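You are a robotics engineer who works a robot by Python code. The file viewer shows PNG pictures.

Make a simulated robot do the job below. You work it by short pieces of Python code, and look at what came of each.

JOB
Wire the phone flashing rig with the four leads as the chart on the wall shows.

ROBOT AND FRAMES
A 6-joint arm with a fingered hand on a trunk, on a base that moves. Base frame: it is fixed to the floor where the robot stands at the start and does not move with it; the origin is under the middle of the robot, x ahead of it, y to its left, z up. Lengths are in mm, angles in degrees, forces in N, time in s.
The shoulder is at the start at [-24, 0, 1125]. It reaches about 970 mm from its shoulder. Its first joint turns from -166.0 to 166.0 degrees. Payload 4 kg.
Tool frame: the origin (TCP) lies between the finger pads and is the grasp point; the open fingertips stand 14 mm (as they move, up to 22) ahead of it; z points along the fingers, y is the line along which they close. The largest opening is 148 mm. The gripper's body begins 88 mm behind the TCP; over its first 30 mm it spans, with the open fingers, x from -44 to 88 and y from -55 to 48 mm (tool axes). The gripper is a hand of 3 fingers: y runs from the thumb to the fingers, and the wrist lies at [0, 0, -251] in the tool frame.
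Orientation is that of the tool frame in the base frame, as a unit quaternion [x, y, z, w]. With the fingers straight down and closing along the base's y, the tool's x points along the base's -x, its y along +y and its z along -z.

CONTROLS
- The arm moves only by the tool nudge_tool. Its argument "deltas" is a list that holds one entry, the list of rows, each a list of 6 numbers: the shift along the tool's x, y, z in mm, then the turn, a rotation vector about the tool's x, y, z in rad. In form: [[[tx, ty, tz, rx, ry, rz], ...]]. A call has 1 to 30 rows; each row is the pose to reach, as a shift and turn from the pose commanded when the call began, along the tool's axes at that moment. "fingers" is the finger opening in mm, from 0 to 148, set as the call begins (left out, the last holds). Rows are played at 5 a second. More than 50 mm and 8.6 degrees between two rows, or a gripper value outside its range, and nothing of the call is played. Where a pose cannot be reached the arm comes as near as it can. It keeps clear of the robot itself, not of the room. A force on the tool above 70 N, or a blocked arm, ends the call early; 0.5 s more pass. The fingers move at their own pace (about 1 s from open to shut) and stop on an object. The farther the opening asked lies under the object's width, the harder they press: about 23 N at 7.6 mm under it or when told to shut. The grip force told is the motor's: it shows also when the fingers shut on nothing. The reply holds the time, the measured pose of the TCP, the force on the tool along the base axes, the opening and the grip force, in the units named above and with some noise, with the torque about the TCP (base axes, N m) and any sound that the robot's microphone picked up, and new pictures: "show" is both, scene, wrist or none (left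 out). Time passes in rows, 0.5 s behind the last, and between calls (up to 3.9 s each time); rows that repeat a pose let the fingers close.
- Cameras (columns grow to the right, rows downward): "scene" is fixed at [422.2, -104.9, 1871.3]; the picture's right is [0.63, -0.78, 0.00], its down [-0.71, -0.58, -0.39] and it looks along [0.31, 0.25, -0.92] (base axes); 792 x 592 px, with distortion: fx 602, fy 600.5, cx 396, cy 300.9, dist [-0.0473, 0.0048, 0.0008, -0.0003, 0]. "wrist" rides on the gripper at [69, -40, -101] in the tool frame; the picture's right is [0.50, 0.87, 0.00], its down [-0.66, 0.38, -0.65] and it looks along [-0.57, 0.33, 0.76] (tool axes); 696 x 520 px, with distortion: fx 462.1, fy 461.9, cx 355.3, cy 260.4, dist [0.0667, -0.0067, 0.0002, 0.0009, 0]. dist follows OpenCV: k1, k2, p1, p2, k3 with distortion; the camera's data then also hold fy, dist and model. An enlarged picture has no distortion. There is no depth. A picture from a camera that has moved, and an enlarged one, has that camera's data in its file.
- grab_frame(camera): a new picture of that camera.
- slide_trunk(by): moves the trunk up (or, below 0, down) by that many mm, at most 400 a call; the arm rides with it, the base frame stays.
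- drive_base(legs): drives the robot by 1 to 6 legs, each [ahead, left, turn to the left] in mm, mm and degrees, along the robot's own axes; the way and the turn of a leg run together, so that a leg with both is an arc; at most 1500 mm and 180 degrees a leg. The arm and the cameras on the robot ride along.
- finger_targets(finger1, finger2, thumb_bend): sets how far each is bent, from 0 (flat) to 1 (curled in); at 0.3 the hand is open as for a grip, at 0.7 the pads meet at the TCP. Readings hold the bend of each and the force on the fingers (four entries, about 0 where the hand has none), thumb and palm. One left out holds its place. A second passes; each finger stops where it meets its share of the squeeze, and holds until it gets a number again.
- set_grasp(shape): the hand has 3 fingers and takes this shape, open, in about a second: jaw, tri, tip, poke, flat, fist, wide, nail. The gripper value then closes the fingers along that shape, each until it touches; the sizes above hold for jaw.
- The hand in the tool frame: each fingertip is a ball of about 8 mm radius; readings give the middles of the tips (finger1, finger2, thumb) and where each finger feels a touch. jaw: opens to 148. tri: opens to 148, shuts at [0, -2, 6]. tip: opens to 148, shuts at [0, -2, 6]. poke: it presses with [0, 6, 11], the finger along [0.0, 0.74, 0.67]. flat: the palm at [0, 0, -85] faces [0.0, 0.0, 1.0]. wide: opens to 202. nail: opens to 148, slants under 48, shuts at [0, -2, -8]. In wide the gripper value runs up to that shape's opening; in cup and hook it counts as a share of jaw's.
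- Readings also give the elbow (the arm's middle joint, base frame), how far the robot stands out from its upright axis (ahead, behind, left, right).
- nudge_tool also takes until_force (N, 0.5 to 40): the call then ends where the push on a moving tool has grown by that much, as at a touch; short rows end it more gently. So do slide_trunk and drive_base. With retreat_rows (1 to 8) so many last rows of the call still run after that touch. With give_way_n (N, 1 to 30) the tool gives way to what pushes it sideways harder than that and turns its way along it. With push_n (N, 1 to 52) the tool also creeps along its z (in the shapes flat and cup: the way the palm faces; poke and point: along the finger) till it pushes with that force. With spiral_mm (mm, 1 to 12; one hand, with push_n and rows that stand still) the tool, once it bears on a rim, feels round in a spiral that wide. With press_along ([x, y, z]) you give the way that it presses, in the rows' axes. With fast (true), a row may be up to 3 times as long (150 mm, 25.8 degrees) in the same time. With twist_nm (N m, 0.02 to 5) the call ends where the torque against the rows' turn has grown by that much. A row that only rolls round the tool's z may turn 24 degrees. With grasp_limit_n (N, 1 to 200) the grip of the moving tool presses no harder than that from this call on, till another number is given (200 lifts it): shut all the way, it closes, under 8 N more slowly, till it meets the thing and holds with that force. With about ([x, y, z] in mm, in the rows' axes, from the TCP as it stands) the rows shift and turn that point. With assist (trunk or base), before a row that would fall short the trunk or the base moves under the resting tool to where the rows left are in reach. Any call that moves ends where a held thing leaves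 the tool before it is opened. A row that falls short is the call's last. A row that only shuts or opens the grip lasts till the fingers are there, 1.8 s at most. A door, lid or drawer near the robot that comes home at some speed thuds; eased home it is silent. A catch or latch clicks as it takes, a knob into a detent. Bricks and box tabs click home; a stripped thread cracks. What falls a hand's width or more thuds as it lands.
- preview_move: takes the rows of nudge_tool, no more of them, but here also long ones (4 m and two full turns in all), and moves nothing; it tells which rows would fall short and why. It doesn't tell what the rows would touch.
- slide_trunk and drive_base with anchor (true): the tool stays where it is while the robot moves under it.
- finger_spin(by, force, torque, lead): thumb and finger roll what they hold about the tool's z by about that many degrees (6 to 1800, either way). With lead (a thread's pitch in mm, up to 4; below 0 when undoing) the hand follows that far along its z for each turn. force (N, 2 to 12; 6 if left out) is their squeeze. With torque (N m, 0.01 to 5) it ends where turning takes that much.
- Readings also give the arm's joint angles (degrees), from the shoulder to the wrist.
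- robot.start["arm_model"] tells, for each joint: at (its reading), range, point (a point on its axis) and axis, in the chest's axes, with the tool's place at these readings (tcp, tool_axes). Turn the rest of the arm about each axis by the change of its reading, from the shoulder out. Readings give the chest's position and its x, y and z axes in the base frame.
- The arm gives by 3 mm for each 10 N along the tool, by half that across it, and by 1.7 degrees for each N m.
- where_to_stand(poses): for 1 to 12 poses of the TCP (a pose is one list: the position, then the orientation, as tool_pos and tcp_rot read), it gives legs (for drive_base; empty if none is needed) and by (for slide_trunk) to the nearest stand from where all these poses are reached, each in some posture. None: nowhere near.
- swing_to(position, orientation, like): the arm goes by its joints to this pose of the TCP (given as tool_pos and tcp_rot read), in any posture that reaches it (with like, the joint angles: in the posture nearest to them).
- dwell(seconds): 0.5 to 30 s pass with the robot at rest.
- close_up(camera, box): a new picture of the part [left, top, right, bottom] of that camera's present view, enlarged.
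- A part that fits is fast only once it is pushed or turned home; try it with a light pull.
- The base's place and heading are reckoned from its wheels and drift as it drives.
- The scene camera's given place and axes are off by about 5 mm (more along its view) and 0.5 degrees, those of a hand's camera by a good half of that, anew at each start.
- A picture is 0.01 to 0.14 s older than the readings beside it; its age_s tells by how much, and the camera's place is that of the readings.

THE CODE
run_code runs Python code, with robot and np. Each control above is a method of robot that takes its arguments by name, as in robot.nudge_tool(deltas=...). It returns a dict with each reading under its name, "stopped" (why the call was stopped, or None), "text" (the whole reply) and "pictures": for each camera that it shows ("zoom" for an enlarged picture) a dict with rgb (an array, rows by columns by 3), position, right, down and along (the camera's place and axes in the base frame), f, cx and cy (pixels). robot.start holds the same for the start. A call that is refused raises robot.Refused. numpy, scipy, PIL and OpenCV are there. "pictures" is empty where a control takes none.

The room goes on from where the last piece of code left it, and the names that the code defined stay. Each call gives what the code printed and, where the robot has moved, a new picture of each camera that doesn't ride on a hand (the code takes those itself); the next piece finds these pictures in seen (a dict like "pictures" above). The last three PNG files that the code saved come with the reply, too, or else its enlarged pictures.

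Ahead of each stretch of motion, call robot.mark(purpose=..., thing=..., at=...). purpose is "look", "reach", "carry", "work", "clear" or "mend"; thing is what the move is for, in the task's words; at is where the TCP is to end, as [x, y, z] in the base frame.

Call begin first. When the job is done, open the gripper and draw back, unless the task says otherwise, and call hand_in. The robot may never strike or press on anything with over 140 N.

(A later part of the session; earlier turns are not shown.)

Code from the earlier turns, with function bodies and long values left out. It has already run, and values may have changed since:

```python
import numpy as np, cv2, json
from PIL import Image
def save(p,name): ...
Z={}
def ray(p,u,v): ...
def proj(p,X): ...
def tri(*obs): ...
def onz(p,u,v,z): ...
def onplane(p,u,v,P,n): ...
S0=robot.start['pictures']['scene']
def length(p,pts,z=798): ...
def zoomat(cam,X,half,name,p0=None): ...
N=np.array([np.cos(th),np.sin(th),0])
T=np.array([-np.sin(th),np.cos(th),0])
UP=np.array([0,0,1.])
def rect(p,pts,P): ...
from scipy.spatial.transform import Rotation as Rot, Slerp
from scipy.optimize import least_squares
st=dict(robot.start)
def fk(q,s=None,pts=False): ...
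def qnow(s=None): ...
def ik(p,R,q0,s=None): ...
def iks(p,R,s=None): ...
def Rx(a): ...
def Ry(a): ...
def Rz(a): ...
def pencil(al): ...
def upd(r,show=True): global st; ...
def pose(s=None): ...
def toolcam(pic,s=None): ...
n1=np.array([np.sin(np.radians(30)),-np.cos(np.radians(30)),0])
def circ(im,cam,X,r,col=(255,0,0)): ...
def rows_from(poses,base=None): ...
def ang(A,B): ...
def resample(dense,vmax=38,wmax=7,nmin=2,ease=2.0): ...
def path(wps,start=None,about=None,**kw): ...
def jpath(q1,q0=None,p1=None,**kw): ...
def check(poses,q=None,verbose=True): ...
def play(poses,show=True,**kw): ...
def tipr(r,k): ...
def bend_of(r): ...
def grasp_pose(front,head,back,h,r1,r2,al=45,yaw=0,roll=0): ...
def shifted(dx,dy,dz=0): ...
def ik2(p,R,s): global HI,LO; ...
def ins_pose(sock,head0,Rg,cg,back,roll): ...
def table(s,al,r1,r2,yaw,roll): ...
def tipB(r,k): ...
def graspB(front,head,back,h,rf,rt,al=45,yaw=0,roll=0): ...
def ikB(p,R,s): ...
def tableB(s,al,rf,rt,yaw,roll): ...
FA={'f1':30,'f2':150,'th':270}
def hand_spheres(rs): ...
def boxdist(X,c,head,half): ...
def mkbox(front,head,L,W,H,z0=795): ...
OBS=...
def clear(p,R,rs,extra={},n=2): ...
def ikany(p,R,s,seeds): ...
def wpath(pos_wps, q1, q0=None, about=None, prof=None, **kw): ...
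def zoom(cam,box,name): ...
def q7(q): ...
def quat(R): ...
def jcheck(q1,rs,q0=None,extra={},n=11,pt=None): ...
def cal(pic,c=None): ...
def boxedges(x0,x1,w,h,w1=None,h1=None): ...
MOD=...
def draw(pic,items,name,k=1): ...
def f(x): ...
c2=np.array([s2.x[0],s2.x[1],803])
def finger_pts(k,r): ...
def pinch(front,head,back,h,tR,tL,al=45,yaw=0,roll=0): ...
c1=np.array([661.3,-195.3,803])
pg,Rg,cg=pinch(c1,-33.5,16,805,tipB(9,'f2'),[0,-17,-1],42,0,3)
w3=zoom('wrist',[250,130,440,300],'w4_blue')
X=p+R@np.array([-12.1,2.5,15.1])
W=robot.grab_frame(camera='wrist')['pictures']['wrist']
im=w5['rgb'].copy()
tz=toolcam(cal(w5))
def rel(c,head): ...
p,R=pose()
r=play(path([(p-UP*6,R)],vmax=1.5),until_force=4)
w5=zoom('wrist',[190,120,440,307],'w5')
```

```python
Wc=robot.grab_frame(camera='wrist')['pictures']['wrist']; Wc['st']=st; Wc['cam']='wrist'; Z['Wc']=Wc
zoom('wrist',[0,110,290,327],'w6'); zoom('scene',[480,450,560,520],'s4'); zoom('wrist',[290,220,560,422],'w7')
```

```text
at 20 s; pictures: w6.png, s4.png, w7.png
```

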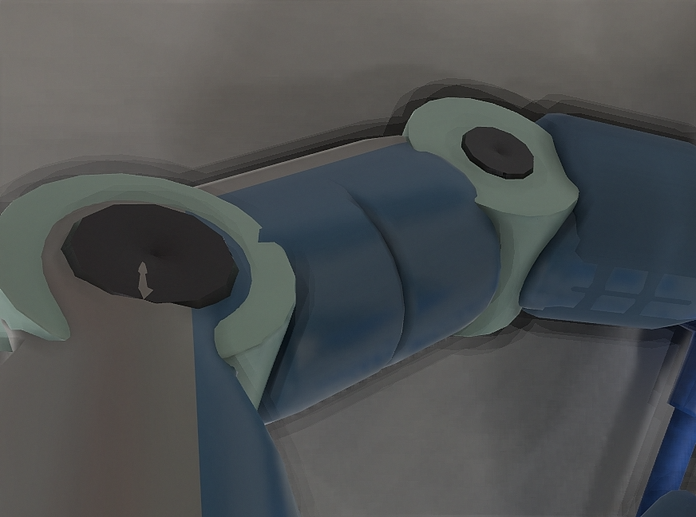

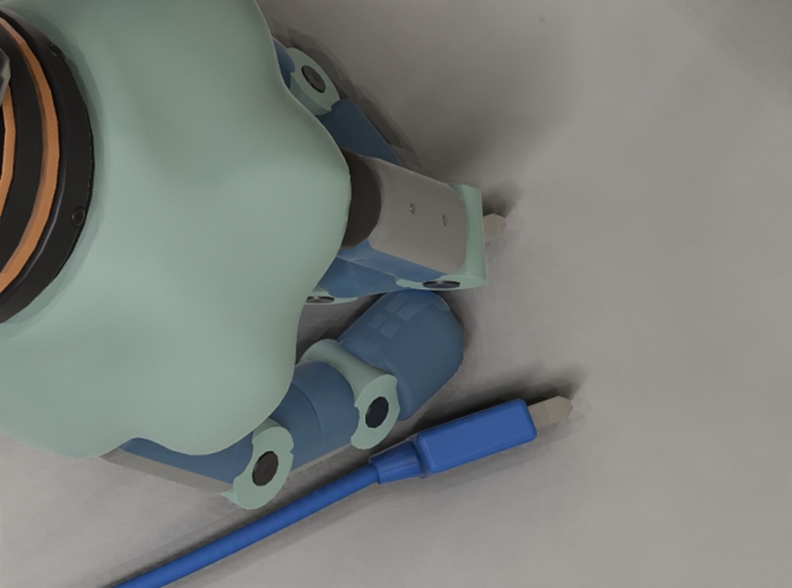

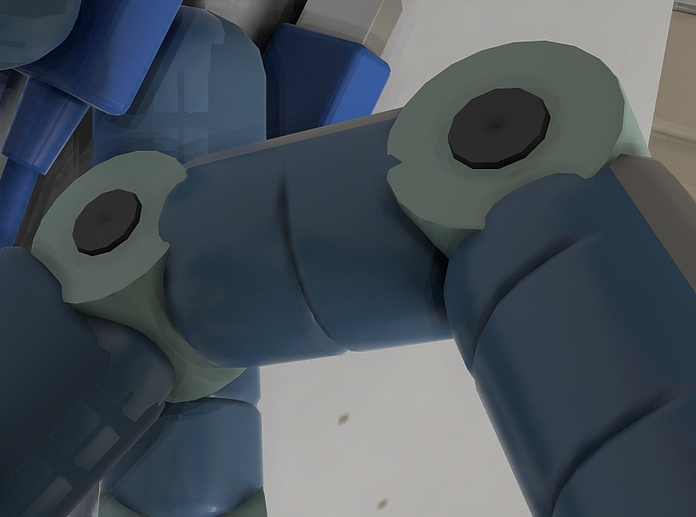

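```python
for k in Z:
    if 'st' not in Z[k]: print('no st',k)
def calp(pic,cw,cs,od):
    M=np.c_[pic['right'],pic['down'],pic['along']]; c=cw if pic['cam']=='wrist' else cs
    o=dict(pic); pos=np.array(pic['position'])+M@c[:3]; M=M@Rot.from_rotvec(np.radians(c[3:])).as_matrix()
    if pic['cam']=='wrist' and pic['st']['time']<4:   # before the drive
        Q=Rz(od[2]); pos=Q@pos+np.array([od[0],od[1],0]); M=Q@M
    o['position']=pos; o['right'],o['down'],o['along']=M.T; return o
WP={
'redfar':[('s_red',255,163),('w_red',437,366),('w1_red',410,413)],
'rednear':[('s_red',135,337),('w_red',498,218),('w1_red',500,212)],
'redfart':[('s_red',463,279),('w_red',202,304),('w1_red',133,327)],
'redneart':[('s_red',345,456),('w_red',253,152),('w1_red',211,115)],
'sp1':[('s_red',51,411),('w_red',567,140),('w1_red',587,107)],
'sp2':[('s_red',583,63),('w_red',173,465)],'sp3':[('s_red',695,32),('w_red',82,498)],
'GND':[('fronts1',160,147),('w_psu',468,293)],'PSU+':[('fronts1',223,200),('w_psu',327,244)],'PSU-':[('fronts1',288,254),('w_psu',179,192)],
'BAT-':[('fronts1',390,341),('w_yel',444,418),('w1_cradle',554,401)],'BSI':[('fronts1',456,395),('w_yel',284,363),('w1_cradle',416,346)],
'BAT+':[('s_data',100,52),('w1_cradle',271,289)],'DATA':[('s_data',399,304),('w1_cradle',94,217)],
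'p2a':[('s_blue',545,371),('s4',523,402),('w2_blue',407,261),('w3_blue',514,289),('w4_blue',597,326)],
'p2b':[('s_blue',557,409),('s4',534,437),('w2_blue',440,279),('w3_blue',547,311),('w4_blue',631,353)],
}
HP=[('th',9,[('w6',497,151,1),('s4',313,78,1)]),('f1',9.7,[('w7',498,127,1),('s4',441,284,-1)]),('f1',9,[('w7',106,221,1),('s4',318,299,-1)])]
FN={'th':np.array([1.,0,0]),'f1':n1,'f2':np.array([-.5,-.866,0])}
FE={k:np.array([np.cos(np.radians(a)),np.sin(np.radians(a)),0]) for k,a in FA.items()}
EXTRA=[]
def bundle(verbose=True):
    names=list(WP); X0=[tri(*[(Z[k],u,v) for k,u,v in WP[n]])[0] for n in names]
    x0=np.r_[np.zeros(15),np.ravel(X0),np.ravel([[40,-15]]*len(HP))]
    def f(x,rep=False):
        cw,cs,od=x[:6],x[6:12],x[12:15]; res=[cw/np.array([2.5,2.5,5,.3,.3,.3]),cs/np.array([5,5,10,.5,.5,.5]),od/np.array([3,3,.3])]
        C={}
        def cam(k):
            if k not in C: C[k]=calp(Z[k],cw,cs,od)
            return C[k]
        for i,n in enumerate(names):
            X=x[15+3*i:18+3*i]; rr=[]
            for k,u,v in WP[n]:
                c=cam(k); d=(X-c['position'])@c['along']; sig=0.4 if Z[k]['cam']=='scene' else 0.6+d*0.001
                e=(proj(c,X)-[u,v])*d/c['f']; res.append(e/sig); rr.append(e.round(1).tolist())
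            if rep: print(n,X.round(1),rr)
        o=15+3*len(names)
        for i,(fn,hw,obs) in enumerate(HP):
            rr=[]
            for k,u,v,sg in obs:
                p,R=pose(Z[k]['st']); X=p+R@(FE[fn]*x[o+2*i]+UP*x[o+2*i+1]+FN[fn]*hw*sg)
                c=cam(k); d=(X-c['position'])@c['along']; e=(proj(c,X)-[u,v])*d/c['f']; res.append(e/0.3); rr.append(e.round(1).tolist())
            if rep: print(fn,x[o+2*i:o+2*i+2].round(1),rr)
        # centre line of finger 2 in the wrist picture
        c=cam('Wc'); p,R=pose(Z['Wc']['st'])
        for rz,u in [((45,-41),360.5),((28,-10),359)]:
            X=p+R@(FE['f2']*rz[0]+UP*rz[1]); res.append([(proj(c,X)[0]-u)/1.2])
        for g in EXTRA: res.append(np.atleast_1d(g(dict(zip(names,x[15:15+3*len(names)].reshape(-1,3))))))
        return np.concatenate(res)
    s=least_squares(f,x0,x_scale='jac'); 
    if verbose: f(s.x,True)
    cov=np.linalg.inv(s.jac.T@s.jac); np.set_printoptions(precision=2)
    print('wrist',s.x[:6],np.sqrt(np.diag(cov))[:6]); print('scene',s.x[6:12],np.sqrt(np.diag(cov))[6:12]); print('odo',s.x[12:15]); np.set_printoptions(precision=1)
    return s.x[:6],s.x[6:12],s.x[12:15],dict(zip(names,s.x[15:15+3*len(names)].reshape(-1,3)))
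CW,CS,OD,PT=bundle()
```

```text
redfar [577.6 317.  804.2] [[0.0, -0.0], [-0.1, 0.0], [0.1, -0.0]]
rednear [537.9 310.6 803.7] [[0.0, -0.0], [-0.1, 0.2], [0.1, -0.2]]
redfart [585.5 270.  804.8] [[-0.0, -0.0], [-0.1, -0.1], [-0.1, -0.1]]
redneart [545.8 263.4 804.4] [[-0.0, -0.0], [-0.0, -0.2], [-0.2, 0.0]]
sp1 [517.8 314.5 799. ] [[0.0, -0.0], [-0.2, -0.0], [0.3, 0.0]]
sp2 [633.1 283.3 800.7] [[0.0, 0.0], [0.1, 0.1]]
sp3 [651.5 270.7 800.9] [[0.0, 0.0], [0.2, 0.2]]
GND [804.3 339.1 844.1] [[-0.0, -0.0], [-0.2, -0.2]]
PSU+ [801.3 295.5 844.5] [[-0.0, -0.0], [-0.1, -0.1]]
PSU- [798.7 251.9 844.5] [[0.0, 0.0], [0.1, 0.1]]
BAT- [793.7 184.3 844.8] [[0.0, 0.0], [0.2, -0.2], [-0.1, 0.4]]
BSI [791.5 142.6 844.6] [[0.0, 0.0], [0.3, -0.3], [-0.2, 0.6]]
BAT+ [788.9 101.2 844.4] [[0.0, 0.0], [0.1, 0.2]]
DATA [785.7  53.6 844.5] [[0.0, 0.1], [0.2, 0.4]]
p2a [ 641.3 -222.4  814.6] [[-0.1, 0.1], [0.2, -0.0], [-0.9, -0.9], [-0.1, 0.4], [0.4, 0.6]]
p2b [ 637.4 -227.8  814.3] [[0.1, 0.2], [0.3, -0.3], [-0.8, -0.2], [-0.3, 0.8], [0.1, 0.6]]
th [ 39.2 -17.7] [[0.1, 0.0], [0.0, -0.1]]
f1 [ 29.6 -40.9] [[0.2, -0.3], [-0.4, 0.0]]
f1 [ -2.3 -34.8] [[0.0, 0.0], [0.0, 0.1]]
wrist [ 0.14 -2.04  1.97 -0.46 -0.1  -0.27] [0.56 2.02 2.51 0.22 0.24 0.18]
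scene [-4.41 -0.    9.23  0.07  0.   -0.06] [4.09 4.11 4.09 0.22 0.22 0.2 ]
odo [-1.25 -0.2   0.05]
at 20 s; pictures: none, as the robot has not moved
```

```python
EXTRA=[lambda P:[(P[k][2]-800)/0.7 for k in('sp1','sp2','sp3')]+[(P[k][2]-815.2)/0.7 for k in('p2a','p2b')],
       lambda P:[(P[k][2]-P['BSI'][2])/0.2 for k in('GND','PSU+','PSU-','BAT-','BAT+','DATA')]]
CW,CS,OD,PT=bundle(False); print({k:v.round(1).tolist() for k,v in PT.items()})
def cal(pic):
    if 'cam' not in pic: pic['cam']='wrist' if np.linalg.norm(pic['position']-S0['position'])>1 else 'scene'; pic['st']=st
    return calp(pic,CW,CS,OD)
for b in OBS: OBS[b]=(OBS[b][0]+np.array([-4,3,5]),)+OBS[b][1:]
TZ=800
w5=cal(Z['w5'])
pts=[((-0.7,3.3,7.3),(465,166)),((-0.5,-3.6,7.6),(504,197)),((-23.8,-3.6,7.6),(405,397)),((-0.3,3.7,-7.7),(371,147))]
def f(x): return np.concatenate([proj(w5,np.array([x[0],x[1],808])+Rz(x[2])@np.array(a))-np.array(b) for a,b in pts])
s=least_squares(f,[661,-195,-34]); print(s.x,s.fun)
c1=np.array([s.x[0],s.x[1],808]); h1=s.x[2]; print(rel(c1,h1))
MOD['blue']=boxedges(-24,0,8,16)+boxedges(0,6.5,4.5,12)+boxedges(6.5,9,4.5,12,1.5,9)
draw(w5,[(MOD['blue'],c1,Rz(h1))],'o.png'); draw(cal(Z['s4']),[(MOD['blue'],c1,Rz(h1))],'o2.png')
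```

```text
wrist [-0.02 -1.59  1.57 -0.44 -0.02 -0.23] [0.5  0.83 1.26 0.18 0.19 0.16]
scene [-4.57  0.    8.53  0.09 -0.01 -0.05] [4.07 4.05 3.28 0.22 0.2  0.17]
odo [-1.33 -0.19  0.05]
{'redfar': [577.4, 317.7, 804.3], 'rednear': [537.7, 311.3, 803.9], 'redfart': [585.3, 270.6, 804.8], 'redneart': [545.6, 264.1, 804.5], 'sp1': [517.4, 314.9, 799.9], 'sp2': [633.1, 284.3, 800.1], 'sp3': [651.7, 271.7, 800.1], 'GND': [804.2, 339.8, 844.3], 'PSU+': [801.4, 296.3, 844.3], 'PSU-': [798.8, 252.6, 844.3], 'BAT-': [793.8, 185.0, 844.3], 'BSI': [791.7, 143.2, 844.3], 'BAT+': [788.9, 101.8, 844.3], 'DATA': [785.7, 54.1, 844.3], 'p2a': [641.0, -222.0, 815.2], 'p2b': [637.2, -227.4, 815.0]}
[ 659.6 -194.8  -34. ] [-3.  -2.3  5.6 -0.3 -2.1  9.3  1.3 -6.3]
[[-54.8, 11.0, 27.2], [-13.3, -12.3, 1.3], [-15.2, 16.2, 4.0]]
at 20 s; pictures: o.png, o2.png
```

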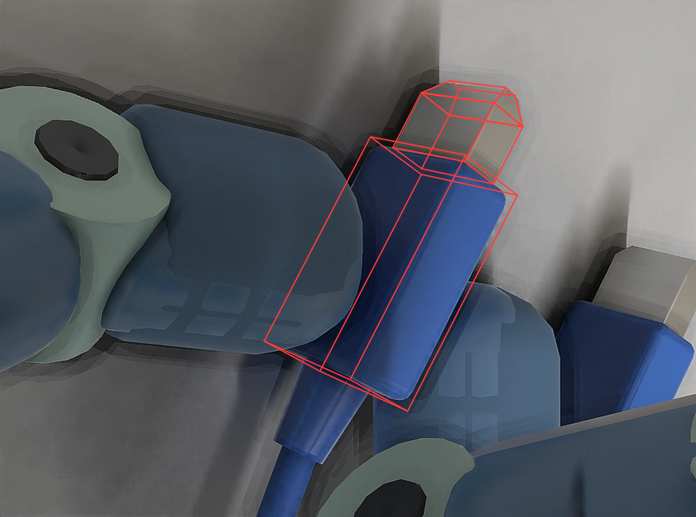

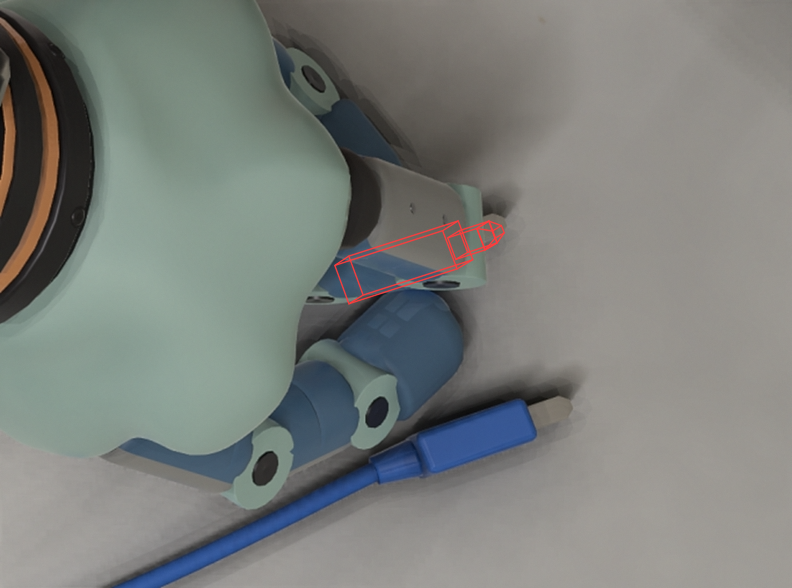

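```python
r=upd(robot.finger_targets(finger2=0.73,thumb_bend=0.67)); print(rel(c1,h1))
w5=zoom('wrist',[190,120,440,307],'w5')
```

```text
t 20.9 pos [647.8, -191.6, 814.7] F [-0.9, -0.4, 0.1] M [0.0, -0.01, 0.0] stopped None
  q [6.2, 45.9, 0.0, 110.1, 66.3, -33.7, 34.5] bend [1.0, 0.68, 0.69] tips [[-18.1, -10.2, -45.3], [-5.3, 11.3, 5.8], [0.1, -6.8, -0.6]] ff [0.1, 12.8, 0.1, 0.0, 12.7, 0.1] w 33.9
   {'mean force': [-0.47, -0.25, 2.01], 'touch': [None, [-3.8, 7.8, 4.8], [-3.5, -1.5, 4.2]]}
[[-55.2, 11.3, 25.4], [-11.1, -17.4, 3.8], [-12.4, 2.5, 4.6]]
at 21 s; pictures: scene, w5.png
```

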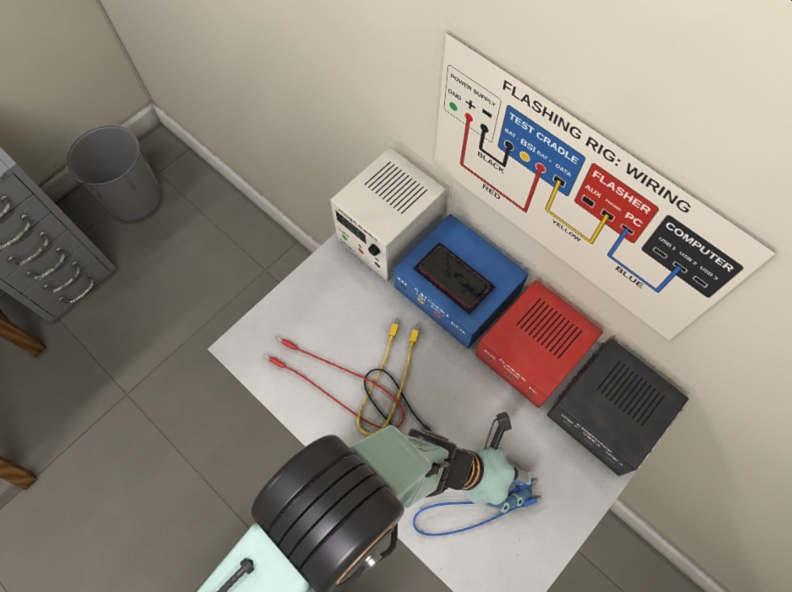

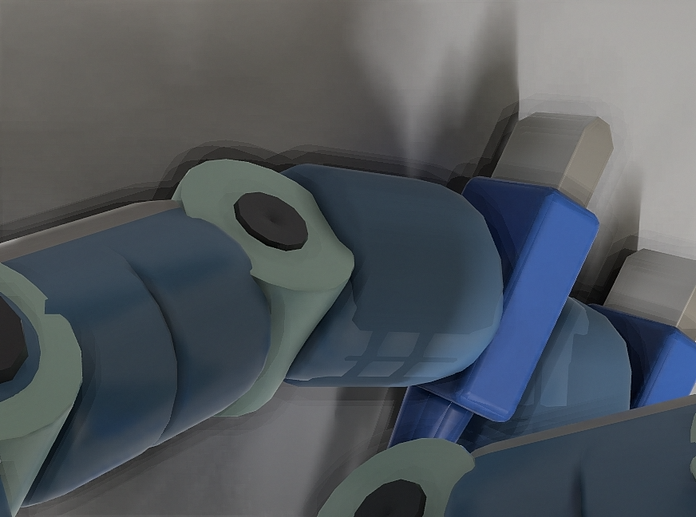

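```python
robot.mark(purpose='carry',thing='blue lead to flasher PC',at=[735,-118,848])
p,R=pose()
r=play(path([(p+np.array([5,5,48]),R)],vmax=14))
w5=zoom('wrist',[290,140,450,260],'w5'); zoom('scene',[480,450,560,520],'s4')
```

```text
t 22.4 pos [651.7, -187.1, 863.2] F [0.0, 0.2, -0.5] M [0.01, -0.02, 0.0] stopped None
  q [5.6, 39.4, 0.0, 111.6, 74.3, -32.2, 25.7] bend [1.0, 0.68, 0.69] tips [[-18.1, -10.2, -45.3], [-5.3, 11.3, 5.8], [0.1, -6.8, -0.6]] ff [0.0, 12.4, 0.0, 0.0, 12.3, 0.1] w 34.1
   {'touch': [None, [-4.4, 7.1, 5.9], [-1.9, -0.4, 3.5]], "joints allow a turn about the tool's z of": [140.0, -200.0]}
at 22 s; pictures: scene, w5.png, s4.png
```

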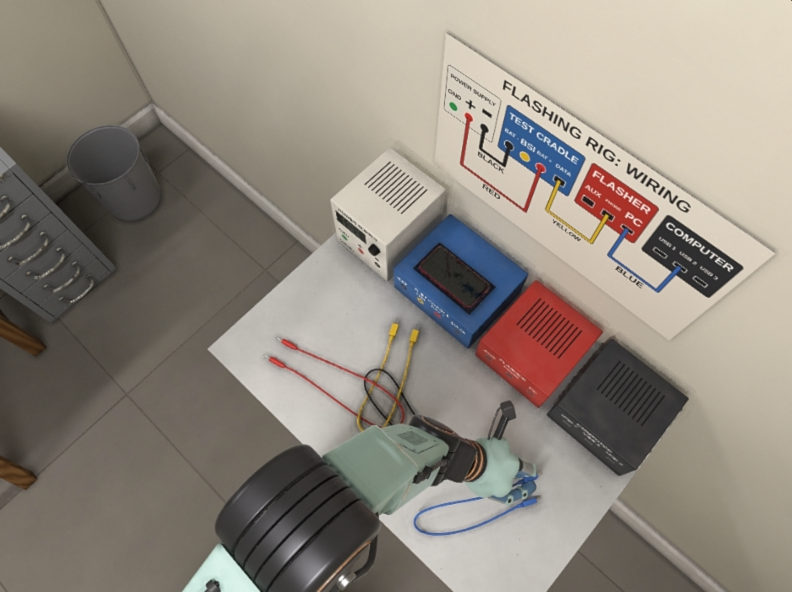

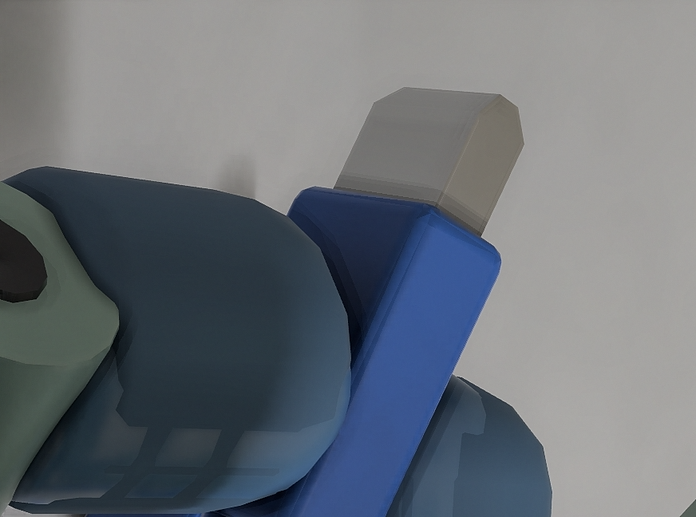

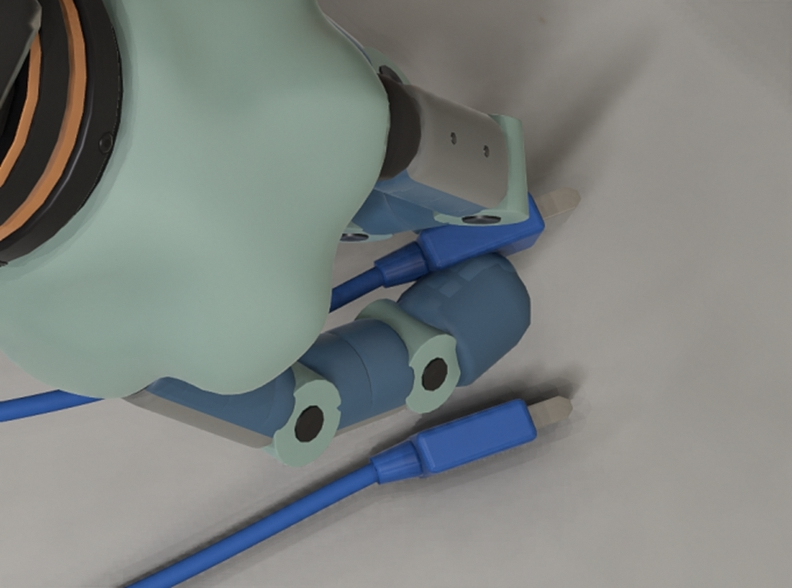

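```python
def fitplug(obs,p0,R0,dims,free=(),prior=None,verbose=True):
    # obs: (cam, 'pt', fn(d)->xyz,(u,v),sig) or (cam,'ln',fn(d)->(a,b),(u,v),sig)
    def unpack(x):
        d=dict(dims); d.update({k:x[6+i] for i,k in enumerate(free)})
        return p0+x[:3],R0@Rot.from_rotvec(np.radians(x[3:6])).as_matrix(),d
    def f(x):
        p,R,d=unpack(x); res=[]
        for c,t,g,uv,sg in obs:
            if t=='pt':
                X=p+R@np.array(g(d),float); z=(X-c['position'])@c['along']; res+=list((proj(c,X)-uv)*z/c['f']/sg)
            else:
                a,b=[p+R@np.array(q,float) for q in g(d)]; z=(a-c['position'])@c['along']; A_,B_=proj(c,a),proj(c,b); n=(B_-A_)/np.linalg.norm(B_-A_)
                res.append((n[0]*(uv[1]-A_[1])-n[1]*(uv[0]-A_[0]))*z/c['f']/sg)
        for i,k in enumerate(free): res.append((x[6+i]-dims[k])/1.0)
        if prior: res+=list(prior(p,R,d))
        return np.array(res)
    s=least_squares(f,np.r_[np.zeros(6),[dims[k] for k in free]]); p,R,d=unpack(s.x)
    sd=np.sqrt(np.diag(np.linalg.pinv(s.jac.T@s.jac)))
    if verbose: print('res',s.fun.round(1),'\nsd',sd.round(1),'\np',p,'yaw,pitch,roll',Rot.from_matrix(R).as_euler('ZYX',degrees=True),{k:round(float(d[k]),2) for k in free})
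    return p,R,d
def model(d): return boxedges(-d['L'],0,d['W'],d['H'])+boxedges(0,d['m']-d['t'],d['w'],d['h'])+boxedges(d['m']-d['t'],d['m'],d['w'],d['h'],d['w']-2*d['i'],d['h']-2*d['i'])
DB=dict(L=24,W=8,H=15.5,w=4.5,h=12,m=9,t=2.5,i=1.3)
def TS(sy,sz): return lambda d:(d['m']-d['t'],sy*d['w']/2,sz*d['h']/2)
def TP(sy,sz): return lambda d:(d['m'],sy*(d['w']/2-d['i']),sz*(d['h']/2-d['i']))
def ME(sy,sz): return lambda d:((0,sy*d['w']/2,sz*d['h']/2),(5,sy*d['w']/2,sz*d['h']/2))
def BE(sy,sz,k=0.3): return lambda d:((0,sy*(d['W']/2-k),sz*(d['H']/2-k)),(-20,sy*(d['W']/2-k),sz*(d['H']/2-k)))
def BC(sx,sy,sz,k=0.42): return lambda d:((-k if sx>0 else -d['L']+k),sy*(d['W']/2-k),sz*(d['H']/2-k))
def BX(sx,axis,s,k=0.3):
    def g(d):
        x=-k if sx>0 else -d['L']+k
        return ((x,-1,s*(d['H']/2-k)),(x,1,s*(d['H']/2-k))) if axis=='y' else ((x,s*(d['W']/2-k),-1),(x,s*(d['W']/2-k),1))
    return g
cw=cal(Z['w5']); cs=cal(Z['s4'])
obs=[(cw,'pt',TS(1,-1),(373,104),.15),(cw,'pt',TP(1,-1),(405,87),.15),(cw,'pt',TS(1,1),(476,117),.2),(cw,'pt',TP(1,1),(501,93),.15),(cw,'pt',TP(-1,1),(518,109),.15),(cw,'pt',TS(-1,1),(524,143),.15),
 (cw,'ln',ME(1,1),(438,200),.15),(cw,'ln',ME(1,-1),(334,187),.1),(cw,'ln',ME(-1,1),(482,235),.1),
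 (cw,'ln',BE(-1,1),(498,275),.1),(cw,'ln',BE(-1,1),(388,516),.1),(cw,'ln',BE(1,1),(415,235),.3),(cw,'ln',BE(1,1),(300,490),.3),(cw,'ln',BE(1,-1),(289,212),.15),
 (cw,'ln',BX(1,'z',1),(318,187),.1),(cw,'ln',BX(1,'z',1),(425,204),.1),(cw,'ln',BX(1,'y',1),(445,213),.15),(cw,'ln',BX(1,'y',1),(490,243),.15),
 (cs,'pt',lambda d:(d['m'],0,1),(579,197),.6),(cs,'pt',lambda d:(-d['L']-10,0,0),(379,274),.8),(cs,'pt',BC(-1,1,1),(419,236),.6),(cs,'pt',BC(1,-1,-1),(544,226),.6)]
p,R=pose()
pp,Rp,dd=fitplug(obs,c1+np.array([3,0,48]),Rz(-34),DB,free=('W','H','m','t','i','L','w'))
draw(cw,[(model(dd),pp,Rp)],'o.png'); draw(cs,[(model(dd),pp,Rp)],'o2.png')
HP_,HR_=R.T@(pp-p),R.T@Rp
print('tips in plug frame',[(HR_.T@(np.array(t)-HP_)).round(1) for t in st['fingertips']], 'tool z in plug frame',HR_[2].round(2).tolist())
```

```text
res [-0.   0.  -0.1 -1.1  1.4 -0.5 -2.4 -0.1 -0.5 -0.6 -0.1  0.9 -1.3 -0.3
 -0.2  0.3 -0.4  0.5 -0.   0.7  0.9 -0.2  0.3 -0.2 -1.5 -0.8 -0.9  0.5
  0.5 -1.4 -3.   3.6 -0.4 -0.2 -0.5 -0.5 -0.3  0.4 -0.5] 
sd [0.1 0.3 0.4 0.7 0.5 0.5 0.2 0.4 0.1 0.1 0.1 0.4 0.1] 
p [ 662.7 -198.4  859.9] yaw,pitch,roll [-30.2  -0.9  -6.6] {'W': 7.59, 'H': 15.31, 'm': 8.52, 't': 2.04, 'i': 1.01, 'L': 24.41, 'w': 4.03}
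tips in plug frame [array([-57.4,  19.5,  25.3]), array([-15.6,  -9.2,  -0.5]), array([-15.6,  10.5,   2.6])] tool z in plug frame [0.61, -0.2, -0.76]
at 22 s; pictures: o.png, o2.png
```

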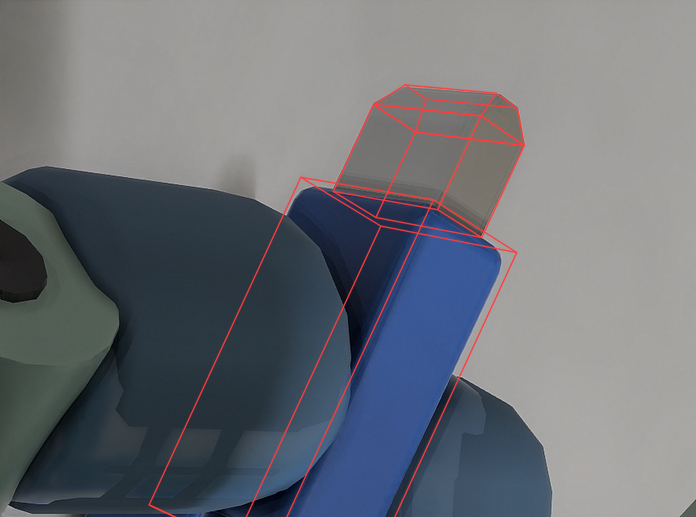

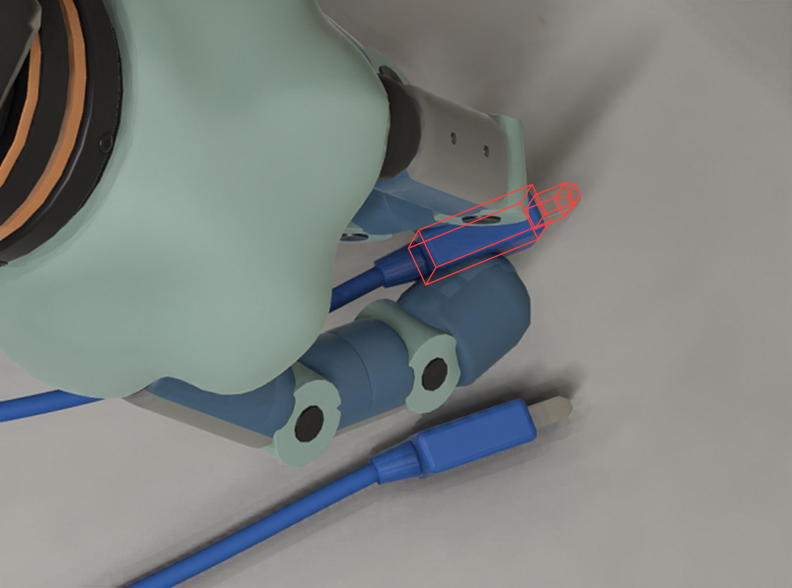

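```python
SZ=844.3
SO={'PSU+':PT['PSU+'],'PSU-':PT['PSU-'],'BAT-':PT['BAT-'],'BAT+':PT['BAT+'],'DATA':PT['DATA']}
SO['PHONE']=onz(cal(Z['s_pc']),266.5,176,SZ); SO['PC']=onz(cal(Z['s_pc']),553.5,417,SZ); SO['USB2']=onz(cal(Z['s_usb2']),417,302,SZ)
f2c=cal(Z['fronts2']); f1c=cal(Z['fronts1'])
al_={n:onz(f2c,u,v,SZ) for n,u,v in [('AUX',133,108),('PHONE',215,176),('PC',299,246),('USB1',439,363),('USB2',524,435),('USB3',612,508)]}
print(SO,al_)
hd=lambda a,b: np.degrees(np.arctan2(*(a-b)[1::-1]))-90
print('headings',hd(PT['GND'],PT['PSU-']),hd(PT['BAT-'],PT['DATA']),hd(al_['AUX'],al_['PC']),hd(al_['USB1'],al_['USB3']),hd(PT['GND'],al_['USB3']))
print(hd(onz(f2c,83,97,800),onz(f2c,329,302,800)),hd(onz(f2c,361,329,800),onz(f2c,648,571,800)),hd(onz(f1c,355,345,800),onz(f1c,641,583,800)))
def tip_pts(k,t):
    t=np.array(t,float); r=t@FE[k]; lat=t-FE[k]*r; lat[2]=0
    if t[2]<-20: P=finger_pts(k,None)
    else:
        a=np.clip((6-t[2])/7,0,1.5); P0=finger_pts(k,r); P1=finger_pts(k,(r,)); P=[x*(1-a)+y*a for x,y in zip(P0,P1)]
    return [x+lat*(x[2]+90)/96 for x in P]
def hand_spheres(rs):
    S=[]
    for i,k in enumerate(FA):
        P=finger_pts(k,rs[k]) if isinstance(rs,dict) else tip_pts(k,rs[i]); rad=[12,11,9.5,9.5]
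        for i,nm in enumerate(['prox','mid','dist']):
            for s in np.linspace(0,1,6): S.append((P[i]*(1-s)+P[i+1]*s,rad[i]*(1-s)+rad[i+1]*s,f'{k}{nm}{s:.1f}'))
    for z,rr in[(-95,38),(-110,38),(-126,38),(-150,32),(-180,35),(-215,42),(-251,50)]:
        for a in range(0,360,15): S.append((np.array([rr*np.cos(np.radians(a)),rr*np.sin(np.radians(a)),z]),10,f'body{z}'))
    S.append((np.array([76,-44,-110.]),24,'cam'))
    return S
def clear(p,R,rs=None,extra={}):
    S=hand_spheres(st['fingertips'] if rs is None else rs); out={}
    W=[(p+R@x,r,nm) for x,r,nm in S]
    t=sorted((round(x[2]-r-800,1),nm) for x,r,nm in W); seen_=[];tt=[]
    for d,nm in t:
        key=nm[:-3] if nm[0] in 'ft' else 'body'
        if key not in seen_: seen_.append(key); tt.append((float(d),nm))
    out['table']=tt[:4]
    for k,b in {**OBS,**extra}.items():
        d=min((round(float(boxdist(x,*b)-r),1),nm) for x,r,nm in W)
        if d[0]<25: out[k]=d
    return out
HEAD=-3.7
OBS={'psu':mkbox(SO['PSU+'],HEAD,170,135,151,800),'cradle':mkbox(SO['BAT+']+T*16,HEAD,165,187,88,800),'flasher':mkbox(SO['PHONE'],HEAD,165,149,88,800),'comp':mkbox(SO['USB2'],HEAD,180,160,88,800),'knob':mkbox(SO['PSU-']-N*14,HEAD,15,28,28,894)}
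def tool_for(pplug,Rplug): R=Rplug@HR_.T; return pplug-R@HP_,R
Rs=Rz(HEAD)@Rx(90)
pi,Ri=tool_for(SO['PC'],Rs); print(clear(pi,Ri,None,{'P2':mkbox([639,-225],-34,-34,8,16,800)}))
pa,Ra=tool_for(SO['PC']-N*45+UP*22,Rs); qa,e=ik(pa,Ra,np.array([29,67,79,101,69,9.])); print(qa,e)
jcheck(qa,None,pt=HP_)
```

```text
{'PSU+': array([801.4, 296.3, 844.3]), 'PSU-': array([798.8, 252.6, 844.3]), 'BAT-': array([793.8, 185. , 844.3]), 'BAT+': array([788.9, 101.8, 844.3]), 'DATA': array([785.7,  54.1, 844.3]), 'PHONE': array([778.1, -66.1, 844.3]), 'PC': array([ 775. , -113.8,  844.3]), 'USB2': array([ 767. , -236.9,  844.3])} {'AUX': array([780.6, -18.5, 844.3]), 'PHONE': array([777.8, -66.2, 844.3]), 'PC': array([ 774.9, -114. ,  844.3]), 'USB1': array([ 770.1, -191.2,  844.3]), 'USB2': array([ 766.9, -236.8,  844.3]), 'USB3': array([ 764.2, -282.5,  844.3])}
headings -3.5929842318610525 -3.5693817827170733 -3.4223353046074863 -3.67683941478505 -3.6798680207778176
-3.3306688770712753 -3.6960300950506735 -3.2899993908874876
{'table': [(13.3, 'f2mid0.0'), (13.3, 'f2prox1.0'), (17.4, 'f2dist0.0'), (20.3, 'body-95')], 'flasher': (6.1, 'f2dist1.0'), 'comp': (7.2, 'f1mid0.0'), 'P2': (23.8, 'body-150')}
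[31.7 63.2 86.  96.7 78.4 14.5] 2.590085083511419e-06
0.0 [ 663. -198.  859.] z [0.39, -0.56, -0.73] (50.0, 'f2dist1.0') {}
0.1 [ 664. -185.  820.] z [0.37, -0.42, -0.83] (11.2, 'f2dist1.0') {}
0.2 [ 667. -168.  789.] z [0.36, -0.26, -0.9] (-19.3, 'f2dist1.0') {}
0.3 [ 673. -149.  768.] z [0.36, -0.1, -0.93] (-40.9, 'f2dist1.0') {}
0.4 [ 681. -130.  756.] z [0.38, 0.07, -0.92] (-53.1, 'f2dist1.0') {}
0.5 [ 692. -112.  754.] z [0.42, 0.23, -0.88] (-55.8, 'f2dist1.0') {}
0.6 [703. -99. 762.] z [0.47, 0.38, -0.8] (-49.4, 'f2dist1.0') {}
0.7 [715. -92. 778.] z [0.52, 0.51, -0.68] (-34.7, 'f2dist1.0') {}
0.8 [724. -91. 802.] z [0.58, 0.61, -0.54] (-14.5, 'f2dist0.0') {}
0.9 [730. -97. 832.] z [0.63, 0.68, -0.38] (10.4, 'f2dist0.0') {}
1.0 [ 730. -111.  866.] z [0.66, 0.72, -0.2] (35.3, 'f2mid0.0') {}
at 22 s; pictures: none, as the robot has not moved
```

```python
def plan_cross(q1,wps,about,lo=7,hi=7,prof=None):
    dense,Q=wpath(wps,q1,about=about,prof=prof)
    s0=np.sign(Q[0,4]); i=np.where(s0*Q[:,4]<lo)[0][0]; j=np.where(-s0*Q[:,4]>hi)[0][0]
    return dense,Q,max(i,1),j
dense,Q,i,j=plan_cross(qa,[[680,-175,885],[705,-135,885]],HP_)
print(i,j,Q[i],Q[j])
for k in list(range(0,80,8))+[79]:
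    p,R=dense[k]; c=clear(p,R); print(k,(p+R@HP_).round(0),Rot.from_matrix(R@HR_).as_euler('ZYX',degrees=True).round(0),Q[k].round(0),c['table'][0],{a:b for a,b in c.items() if a!='table'})
jcheck(Q[j],None,Q[i],n=3,pt=HP_)
ps=resample(dense[:i+1]); print(len(ps),robot.preview_move(deltas=[rows_from(ps)])['text'])
ps=resample(dense); print(len(ps),robot.preview_move(deltas=[rows_from(ps)])['text'])
```

```text
18 28 [ 13.4  32.5 111.4  79.4  -7.   23.1] [ 18.   32.4 110.   82.2   7.   21.7]
0 [ 663. -198.  859.] [-30.  -1.  -7.] [  6.  39. 112.  74. -32.  26.] (50.0, 'f2dist1.0') {}
8 [ 668. -192.  871.] [-30.   3.   3.] [  9.  35. 112.  77. -21.  25.] (61.4, 'f2dist1.0') {}
16 [ 673. -184.  881.] [-29.   6.  12.] [ 13.  33. 112.  79. -10.  23.] (70.3, 'f2dist1.0') {}
24 [ 679. -176.  885.] [-27.   9.  21.] [ 16.  32. 111.  81.   1.  22.] (74.0, 'f2dist1.0') {}
32 [ 686. -166.  885.] [-25.  11.  31.] [ 20.  33. 109.  83.  13.  21.] (73.4, 'f2dist1.0') {}
40 [ 693. -154.  885.] [-21.  12.  41.] [ 23.  35. 107.  86.  24.  20.] (72.5, 'f2dist1.0') {}
48 [ 700. -142.  885.] [-17.  12.  51.] [ 26.  38. 105.  88.  35.  19.] (71.5, 'f2dist1.0') {}
56 [ 707. -132.  885.] [-13.  11.  62.] [ 28.  42. 102.  90.  46.  18.] (69.1, 'f2dist0.0') {}
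64 [ 715. -124.  881.] [-10.   9.  72.] [30. 48. 98. 92. 57. 17.] (61.9, 'f2dist0.0') {}
72 [ 723. -117.  874.] [-6.  5. 82.] [31. 56. 93. 95. 69. 15.] (50.9, 'f2dist0.0') {}
79 [ 730. -111.  866.] [-4. -0. 90.] [32. 63. 86. 97. 78. 14.] (35.3, 'f2mid0.0') {}
0.0 [ 675. -182.  882.] z [0.45, -0.26, -0.86] (71.8, 'f2dist1.0') {}
0.5 [ 678. -177.  882.] z [0.47, -0.16, -0.87] (70.8, 'f2dist1.0') {}
1.0 [ 682. -171.  885.] z [0.49, -0.07, -0.87] (73.7, 'f2dist1.0') {}
5 every row is in reach
fingertips at the last pose, as now bent (base frame): [[634.0, -145.0, 917.0], [657.0, -183.0, 881.0], [666.0, -167.0, 888.0]]
17 every row is in reach
fingertips at the last pose, as now bent (base frame): [[671.0, -132.0, 886.0], [715.0, -109.0, 856.0], [715.0, -112.0, 876.0]]
at 22 s; pictures: scene
```

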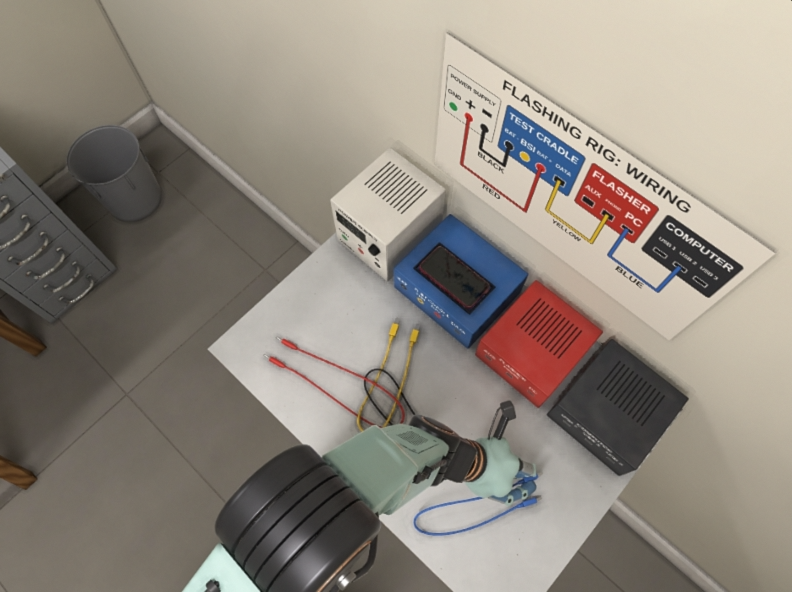

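```python
r=play(ps)
W=robot.grab_frame(camera='wrist')['pictures']['wrist']; save(W,'w.png')
zoomat('scene',SO['PC']-N*40,40,'s4',cal(S0))
```

```text
t 26.2 pos [714.2, -113.1, 870.2] F [0.0, 0.2, -0.4] M [-0.02, 0.0, -0.01] stopped None
  q [31.8, 63.3, 0.0, 85.8, 96.6, 78.6, 14.4] bend [1.0, 0.68, 0.69] tips [[-18.1, -10.2, -45.3], [-5.3, 11.3, 5.8], [0.1, -6.8, -0.6]] ff [0.0, 12.4, 0.0, 0.0, 12.2, 0.0] w 33.9
   {'touch': [None, [-3.9, 7.2, 4.7], [-2.1, -1.7, 3.7]], "joints allow a turn about the tool's z of": [150.0, -180.0]}
at 26 s; pictures: scene, w.png, s4.png
```

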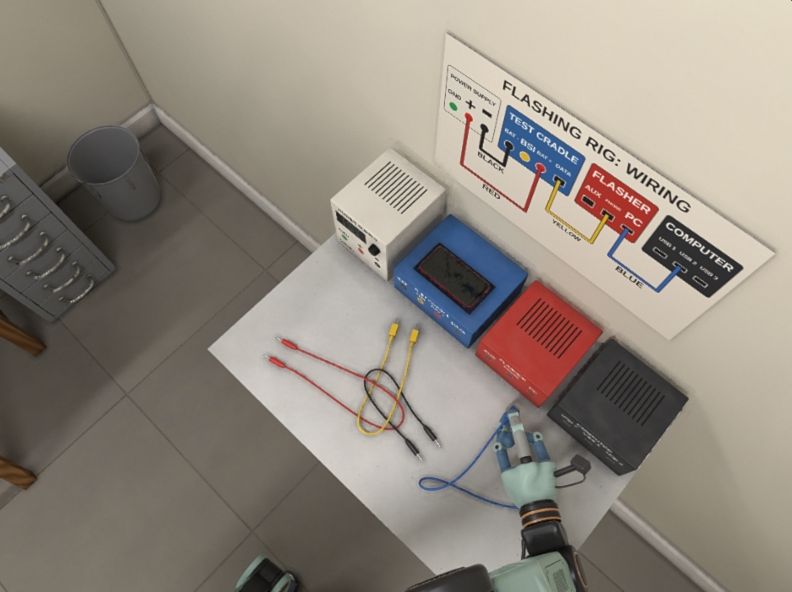

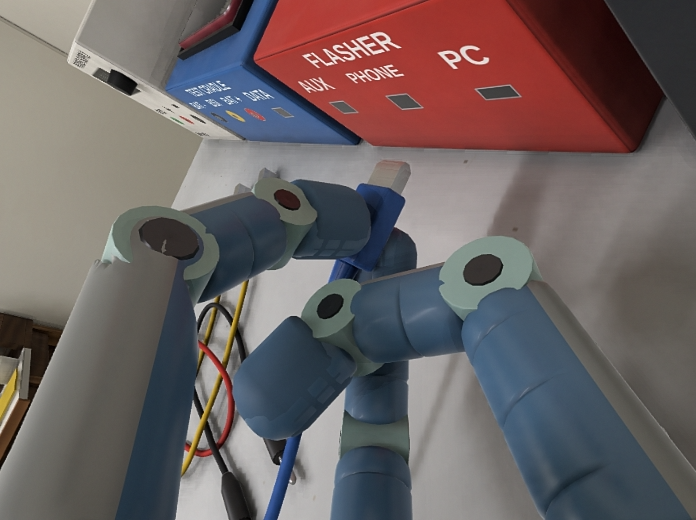

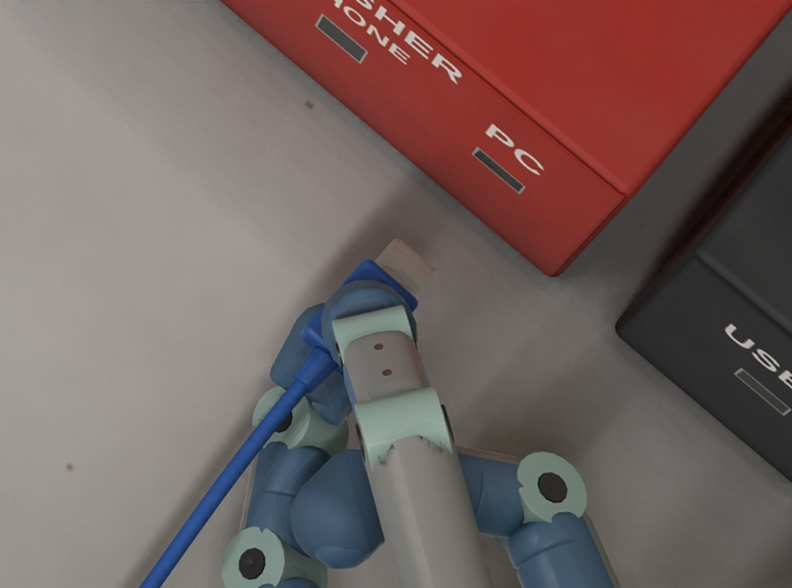

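```python
def sockedges(w,h): 
    c=[np.array([0,a*w/2,b*h/2]) for a,b in[(1,1),(1,-1),(-1,-1),(-1,1)]]; return [(c[i],c[(i+1)%4]) for i in range(4)]
DB=dd
w5=zoom('wrist',[290,140,450,260],'w5'); w6=zoom('wrist',[320,40,540,140],'w_pc1')
p,R=pose(); pp,Rp=p+R@HP_,R@HR_; print(pp,Rot.from_matrix(Rp).as_euler('ZYX',degrees=True))
draw(cal(w5),[(model(DB),pp,Rp)],'o.png'); draw(cal(w6),[(sockedges(14.4,6.4),SO['PC'],Rz(HEAD)),(sockedges(14.4,10.2),SO['PHONE'],Rz(HEAD))],'o2.png')
Z['s_pc1']=Z['s4']; draw(cal(Z['s4']),[(model(DB),pp,Rp),(sockedges(14.4,6.4),SO['PC'],Rz(HEAD))],'o3.png')
```

```text
[ 729.6 -110.1  866.5] [-3.6 -0.2 90. ]
at 26 s; pictures: o.png, o2.png, o3.png
```

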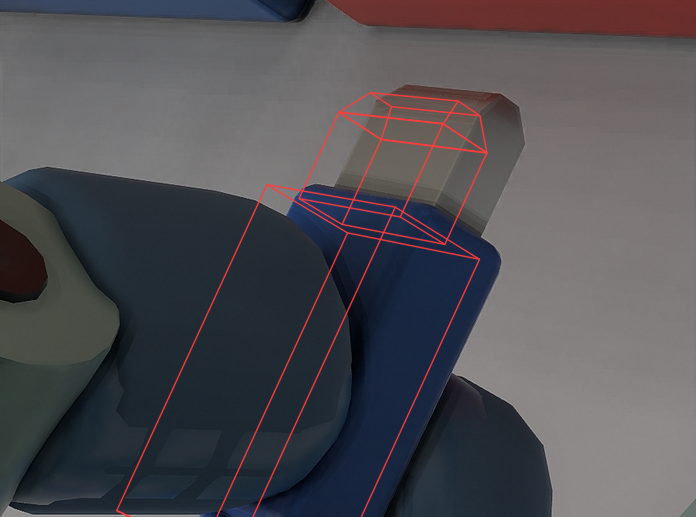

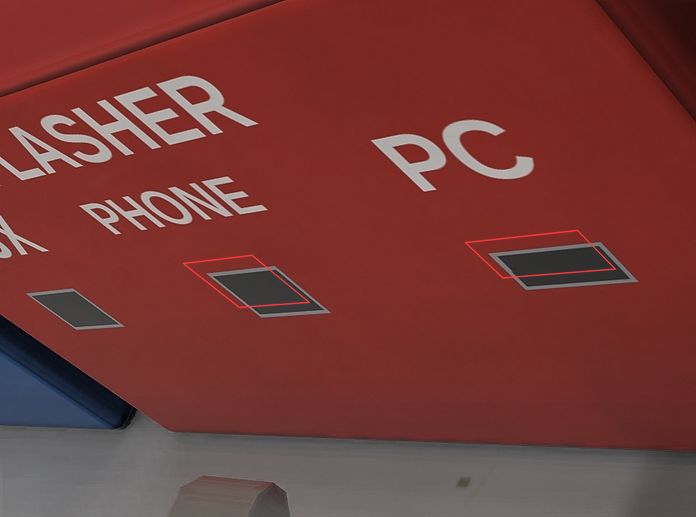

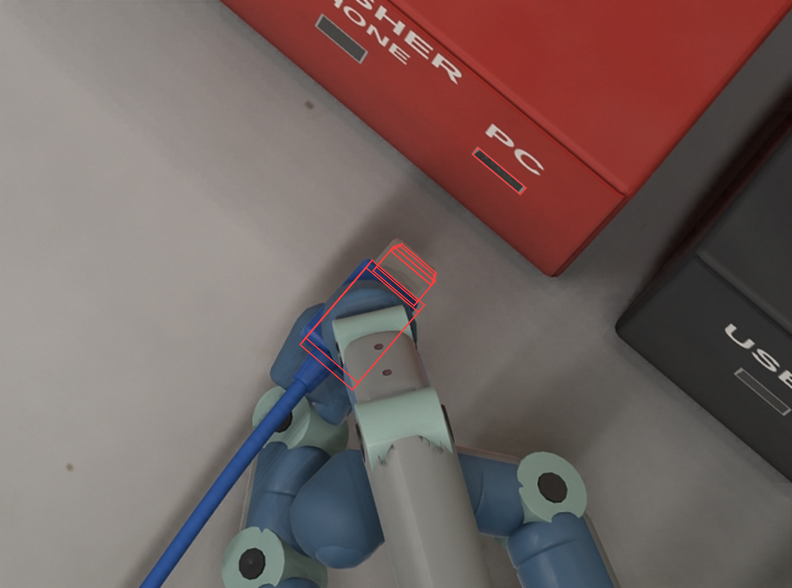

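```python
np.set_printoptions(precision=2)
for k,z in Z.items():
    if z['cam']=='wrist':
        t=toolcam(z,z['st']); p,R=pose(z['st']); pf,Rf=fk(qnow(z['st']),z['st'])
        print(k,z['st']['time'],t['position'],t['along'].round(3).tolist(),t['right'].round(3).tolist(),'fk-tool',pf-p,round(ang(Rf,R),2))
for i in range(3): print(robot.grab_frame(camera='wrist')['pictures']['wrist']['position'])
np.set_printoptions(precision=1)
```

```text
w_psu 0.0 [  69.68  -39.26 -101.06] [-0.568, 0.326, 0.756] [0.498, 0.867, 0.0] fk-tool [0.88 0.17 0.27] 0.11
w_yel 0.0 [  69.68  -39.26 -101.06] [-0.568, 0.326, 0.756] [0.498, 0.867, 0.0] fk-tool [0.88 0.17 0.27] 0.11
w_red 0.0 [  69.68  -39.26 -101.06] [-0.568, 0.326, 0.756] [0.498, 0.867, 0.0] fk-tool [0.88 0.17 0.27] 0.11
w_yel2 0.0 [  69.68  -39.26 -101.06] [-0.568, 0.326, 0.756] [0.498, 0.867, 0.0] fk-tool [0.88 0.17 0.27] 0.11
w_thumb 0.0 [  69.68  -39.26 -101.06] [-0.568, 0.326, 0.756] [0.498, 0.867, 0.0] fk-tool [0.88 0.17 0.27] 0.11
w_f1 0.0 [  69.68  -39.26 -101.06] [-0.568, 0.326, 0.756] [0.498, 0.867, 0.0] fk-tool [0.88 0.17 0.27] 0.11
w_th 0.0 [  69.68  -39.26 -101.06] [-0.568, 0.326, 0.756] [0.498, 0.867, 0.0] fk-tool [0.88 0.17 0.27] 0.11
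w_tips 0.0 [  69.68  -39.26 -101.06] [-0.568, 0.326, 0.756] [0.498, 0.867, 0.0] fk-tool [0.88 0.17 0.27] 0.11
w1_cradle 5.0 [  71.06  -38.42 -101.36] [-0.568, 0.325, 0.756] [0.498, 0.867, 0.001] fk-tool [-1.26  0.89 -0.62] 0.14
w1_red 5.0 [  71.06  -38.42 -101.36] [-0.568, 0.325, 0.756] [0.498, 0.867, 0.001] fk-tool [-1.26  0.89 -0.62] 0.14
w2_blue 8.8 [  65.64  -37.98 -101.01] [-0.562, 0.328, 0.759] [0.501, 0.865, -0.002] fk-tool [-0.28 -1.43 -1.28] 0.22
w3_blue 15.6 [  67.38  -38.78 -100.16] [-0.565, 0.325, 0.759] [0.501, 0.866, 0.001] fk-tool [ 0.63 -1.57 -0.48] 0.25
w4_blue 17.3 [  68.04  -39.79 -100.69] [-0.568, 0.326, 0.755] [0.498, 0.867, 0.0] fk-tool [ 0.87 -0.74  0.32] 0.16
w5 26.2 [  68.6   -37.72 -101.46] [-0.566, 0.326, 0.758] [0.5, 0.866, 0.001] fk-tool [ 0.43 -1.83  0.16] 0.05
Wc 19.8 [  65.53  -39.08 -102.94] [-0.567, 0.325, 0.757] [0.5, 0.866, 0.002] fk-tool [-0.34 -0.45 -0.26] 0.21
w6 19.8 [  65.53  -39.08 -102.94] [-0.567, 0.325, 0.757] [0.5, 0.866, 0.002] fk-tool [-0.34 -0.45 -0.26] 0.21
w7 19.8 [  65.53  -39.08 -102.94] [-0.567, 0.325, 0.757] [0.5, 0.866, 0.002] fk-tool [-0.34 -0.45 -0.26] 0.21
w_pc1 26.2 [  68.6   -37.72 -101.46] [-0.566, 0.326, 0.758] [0.5, 0.866, 0.001] fk-tool [ 0.43 -1.83  0.16] 0.05
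[ 698.6 -219.7  939.6]
[ 698.6 -219.7  939.6]
[ 698.6 -219.7  939.6]
at 26 s; pictures: none, as the robot has not moved
```

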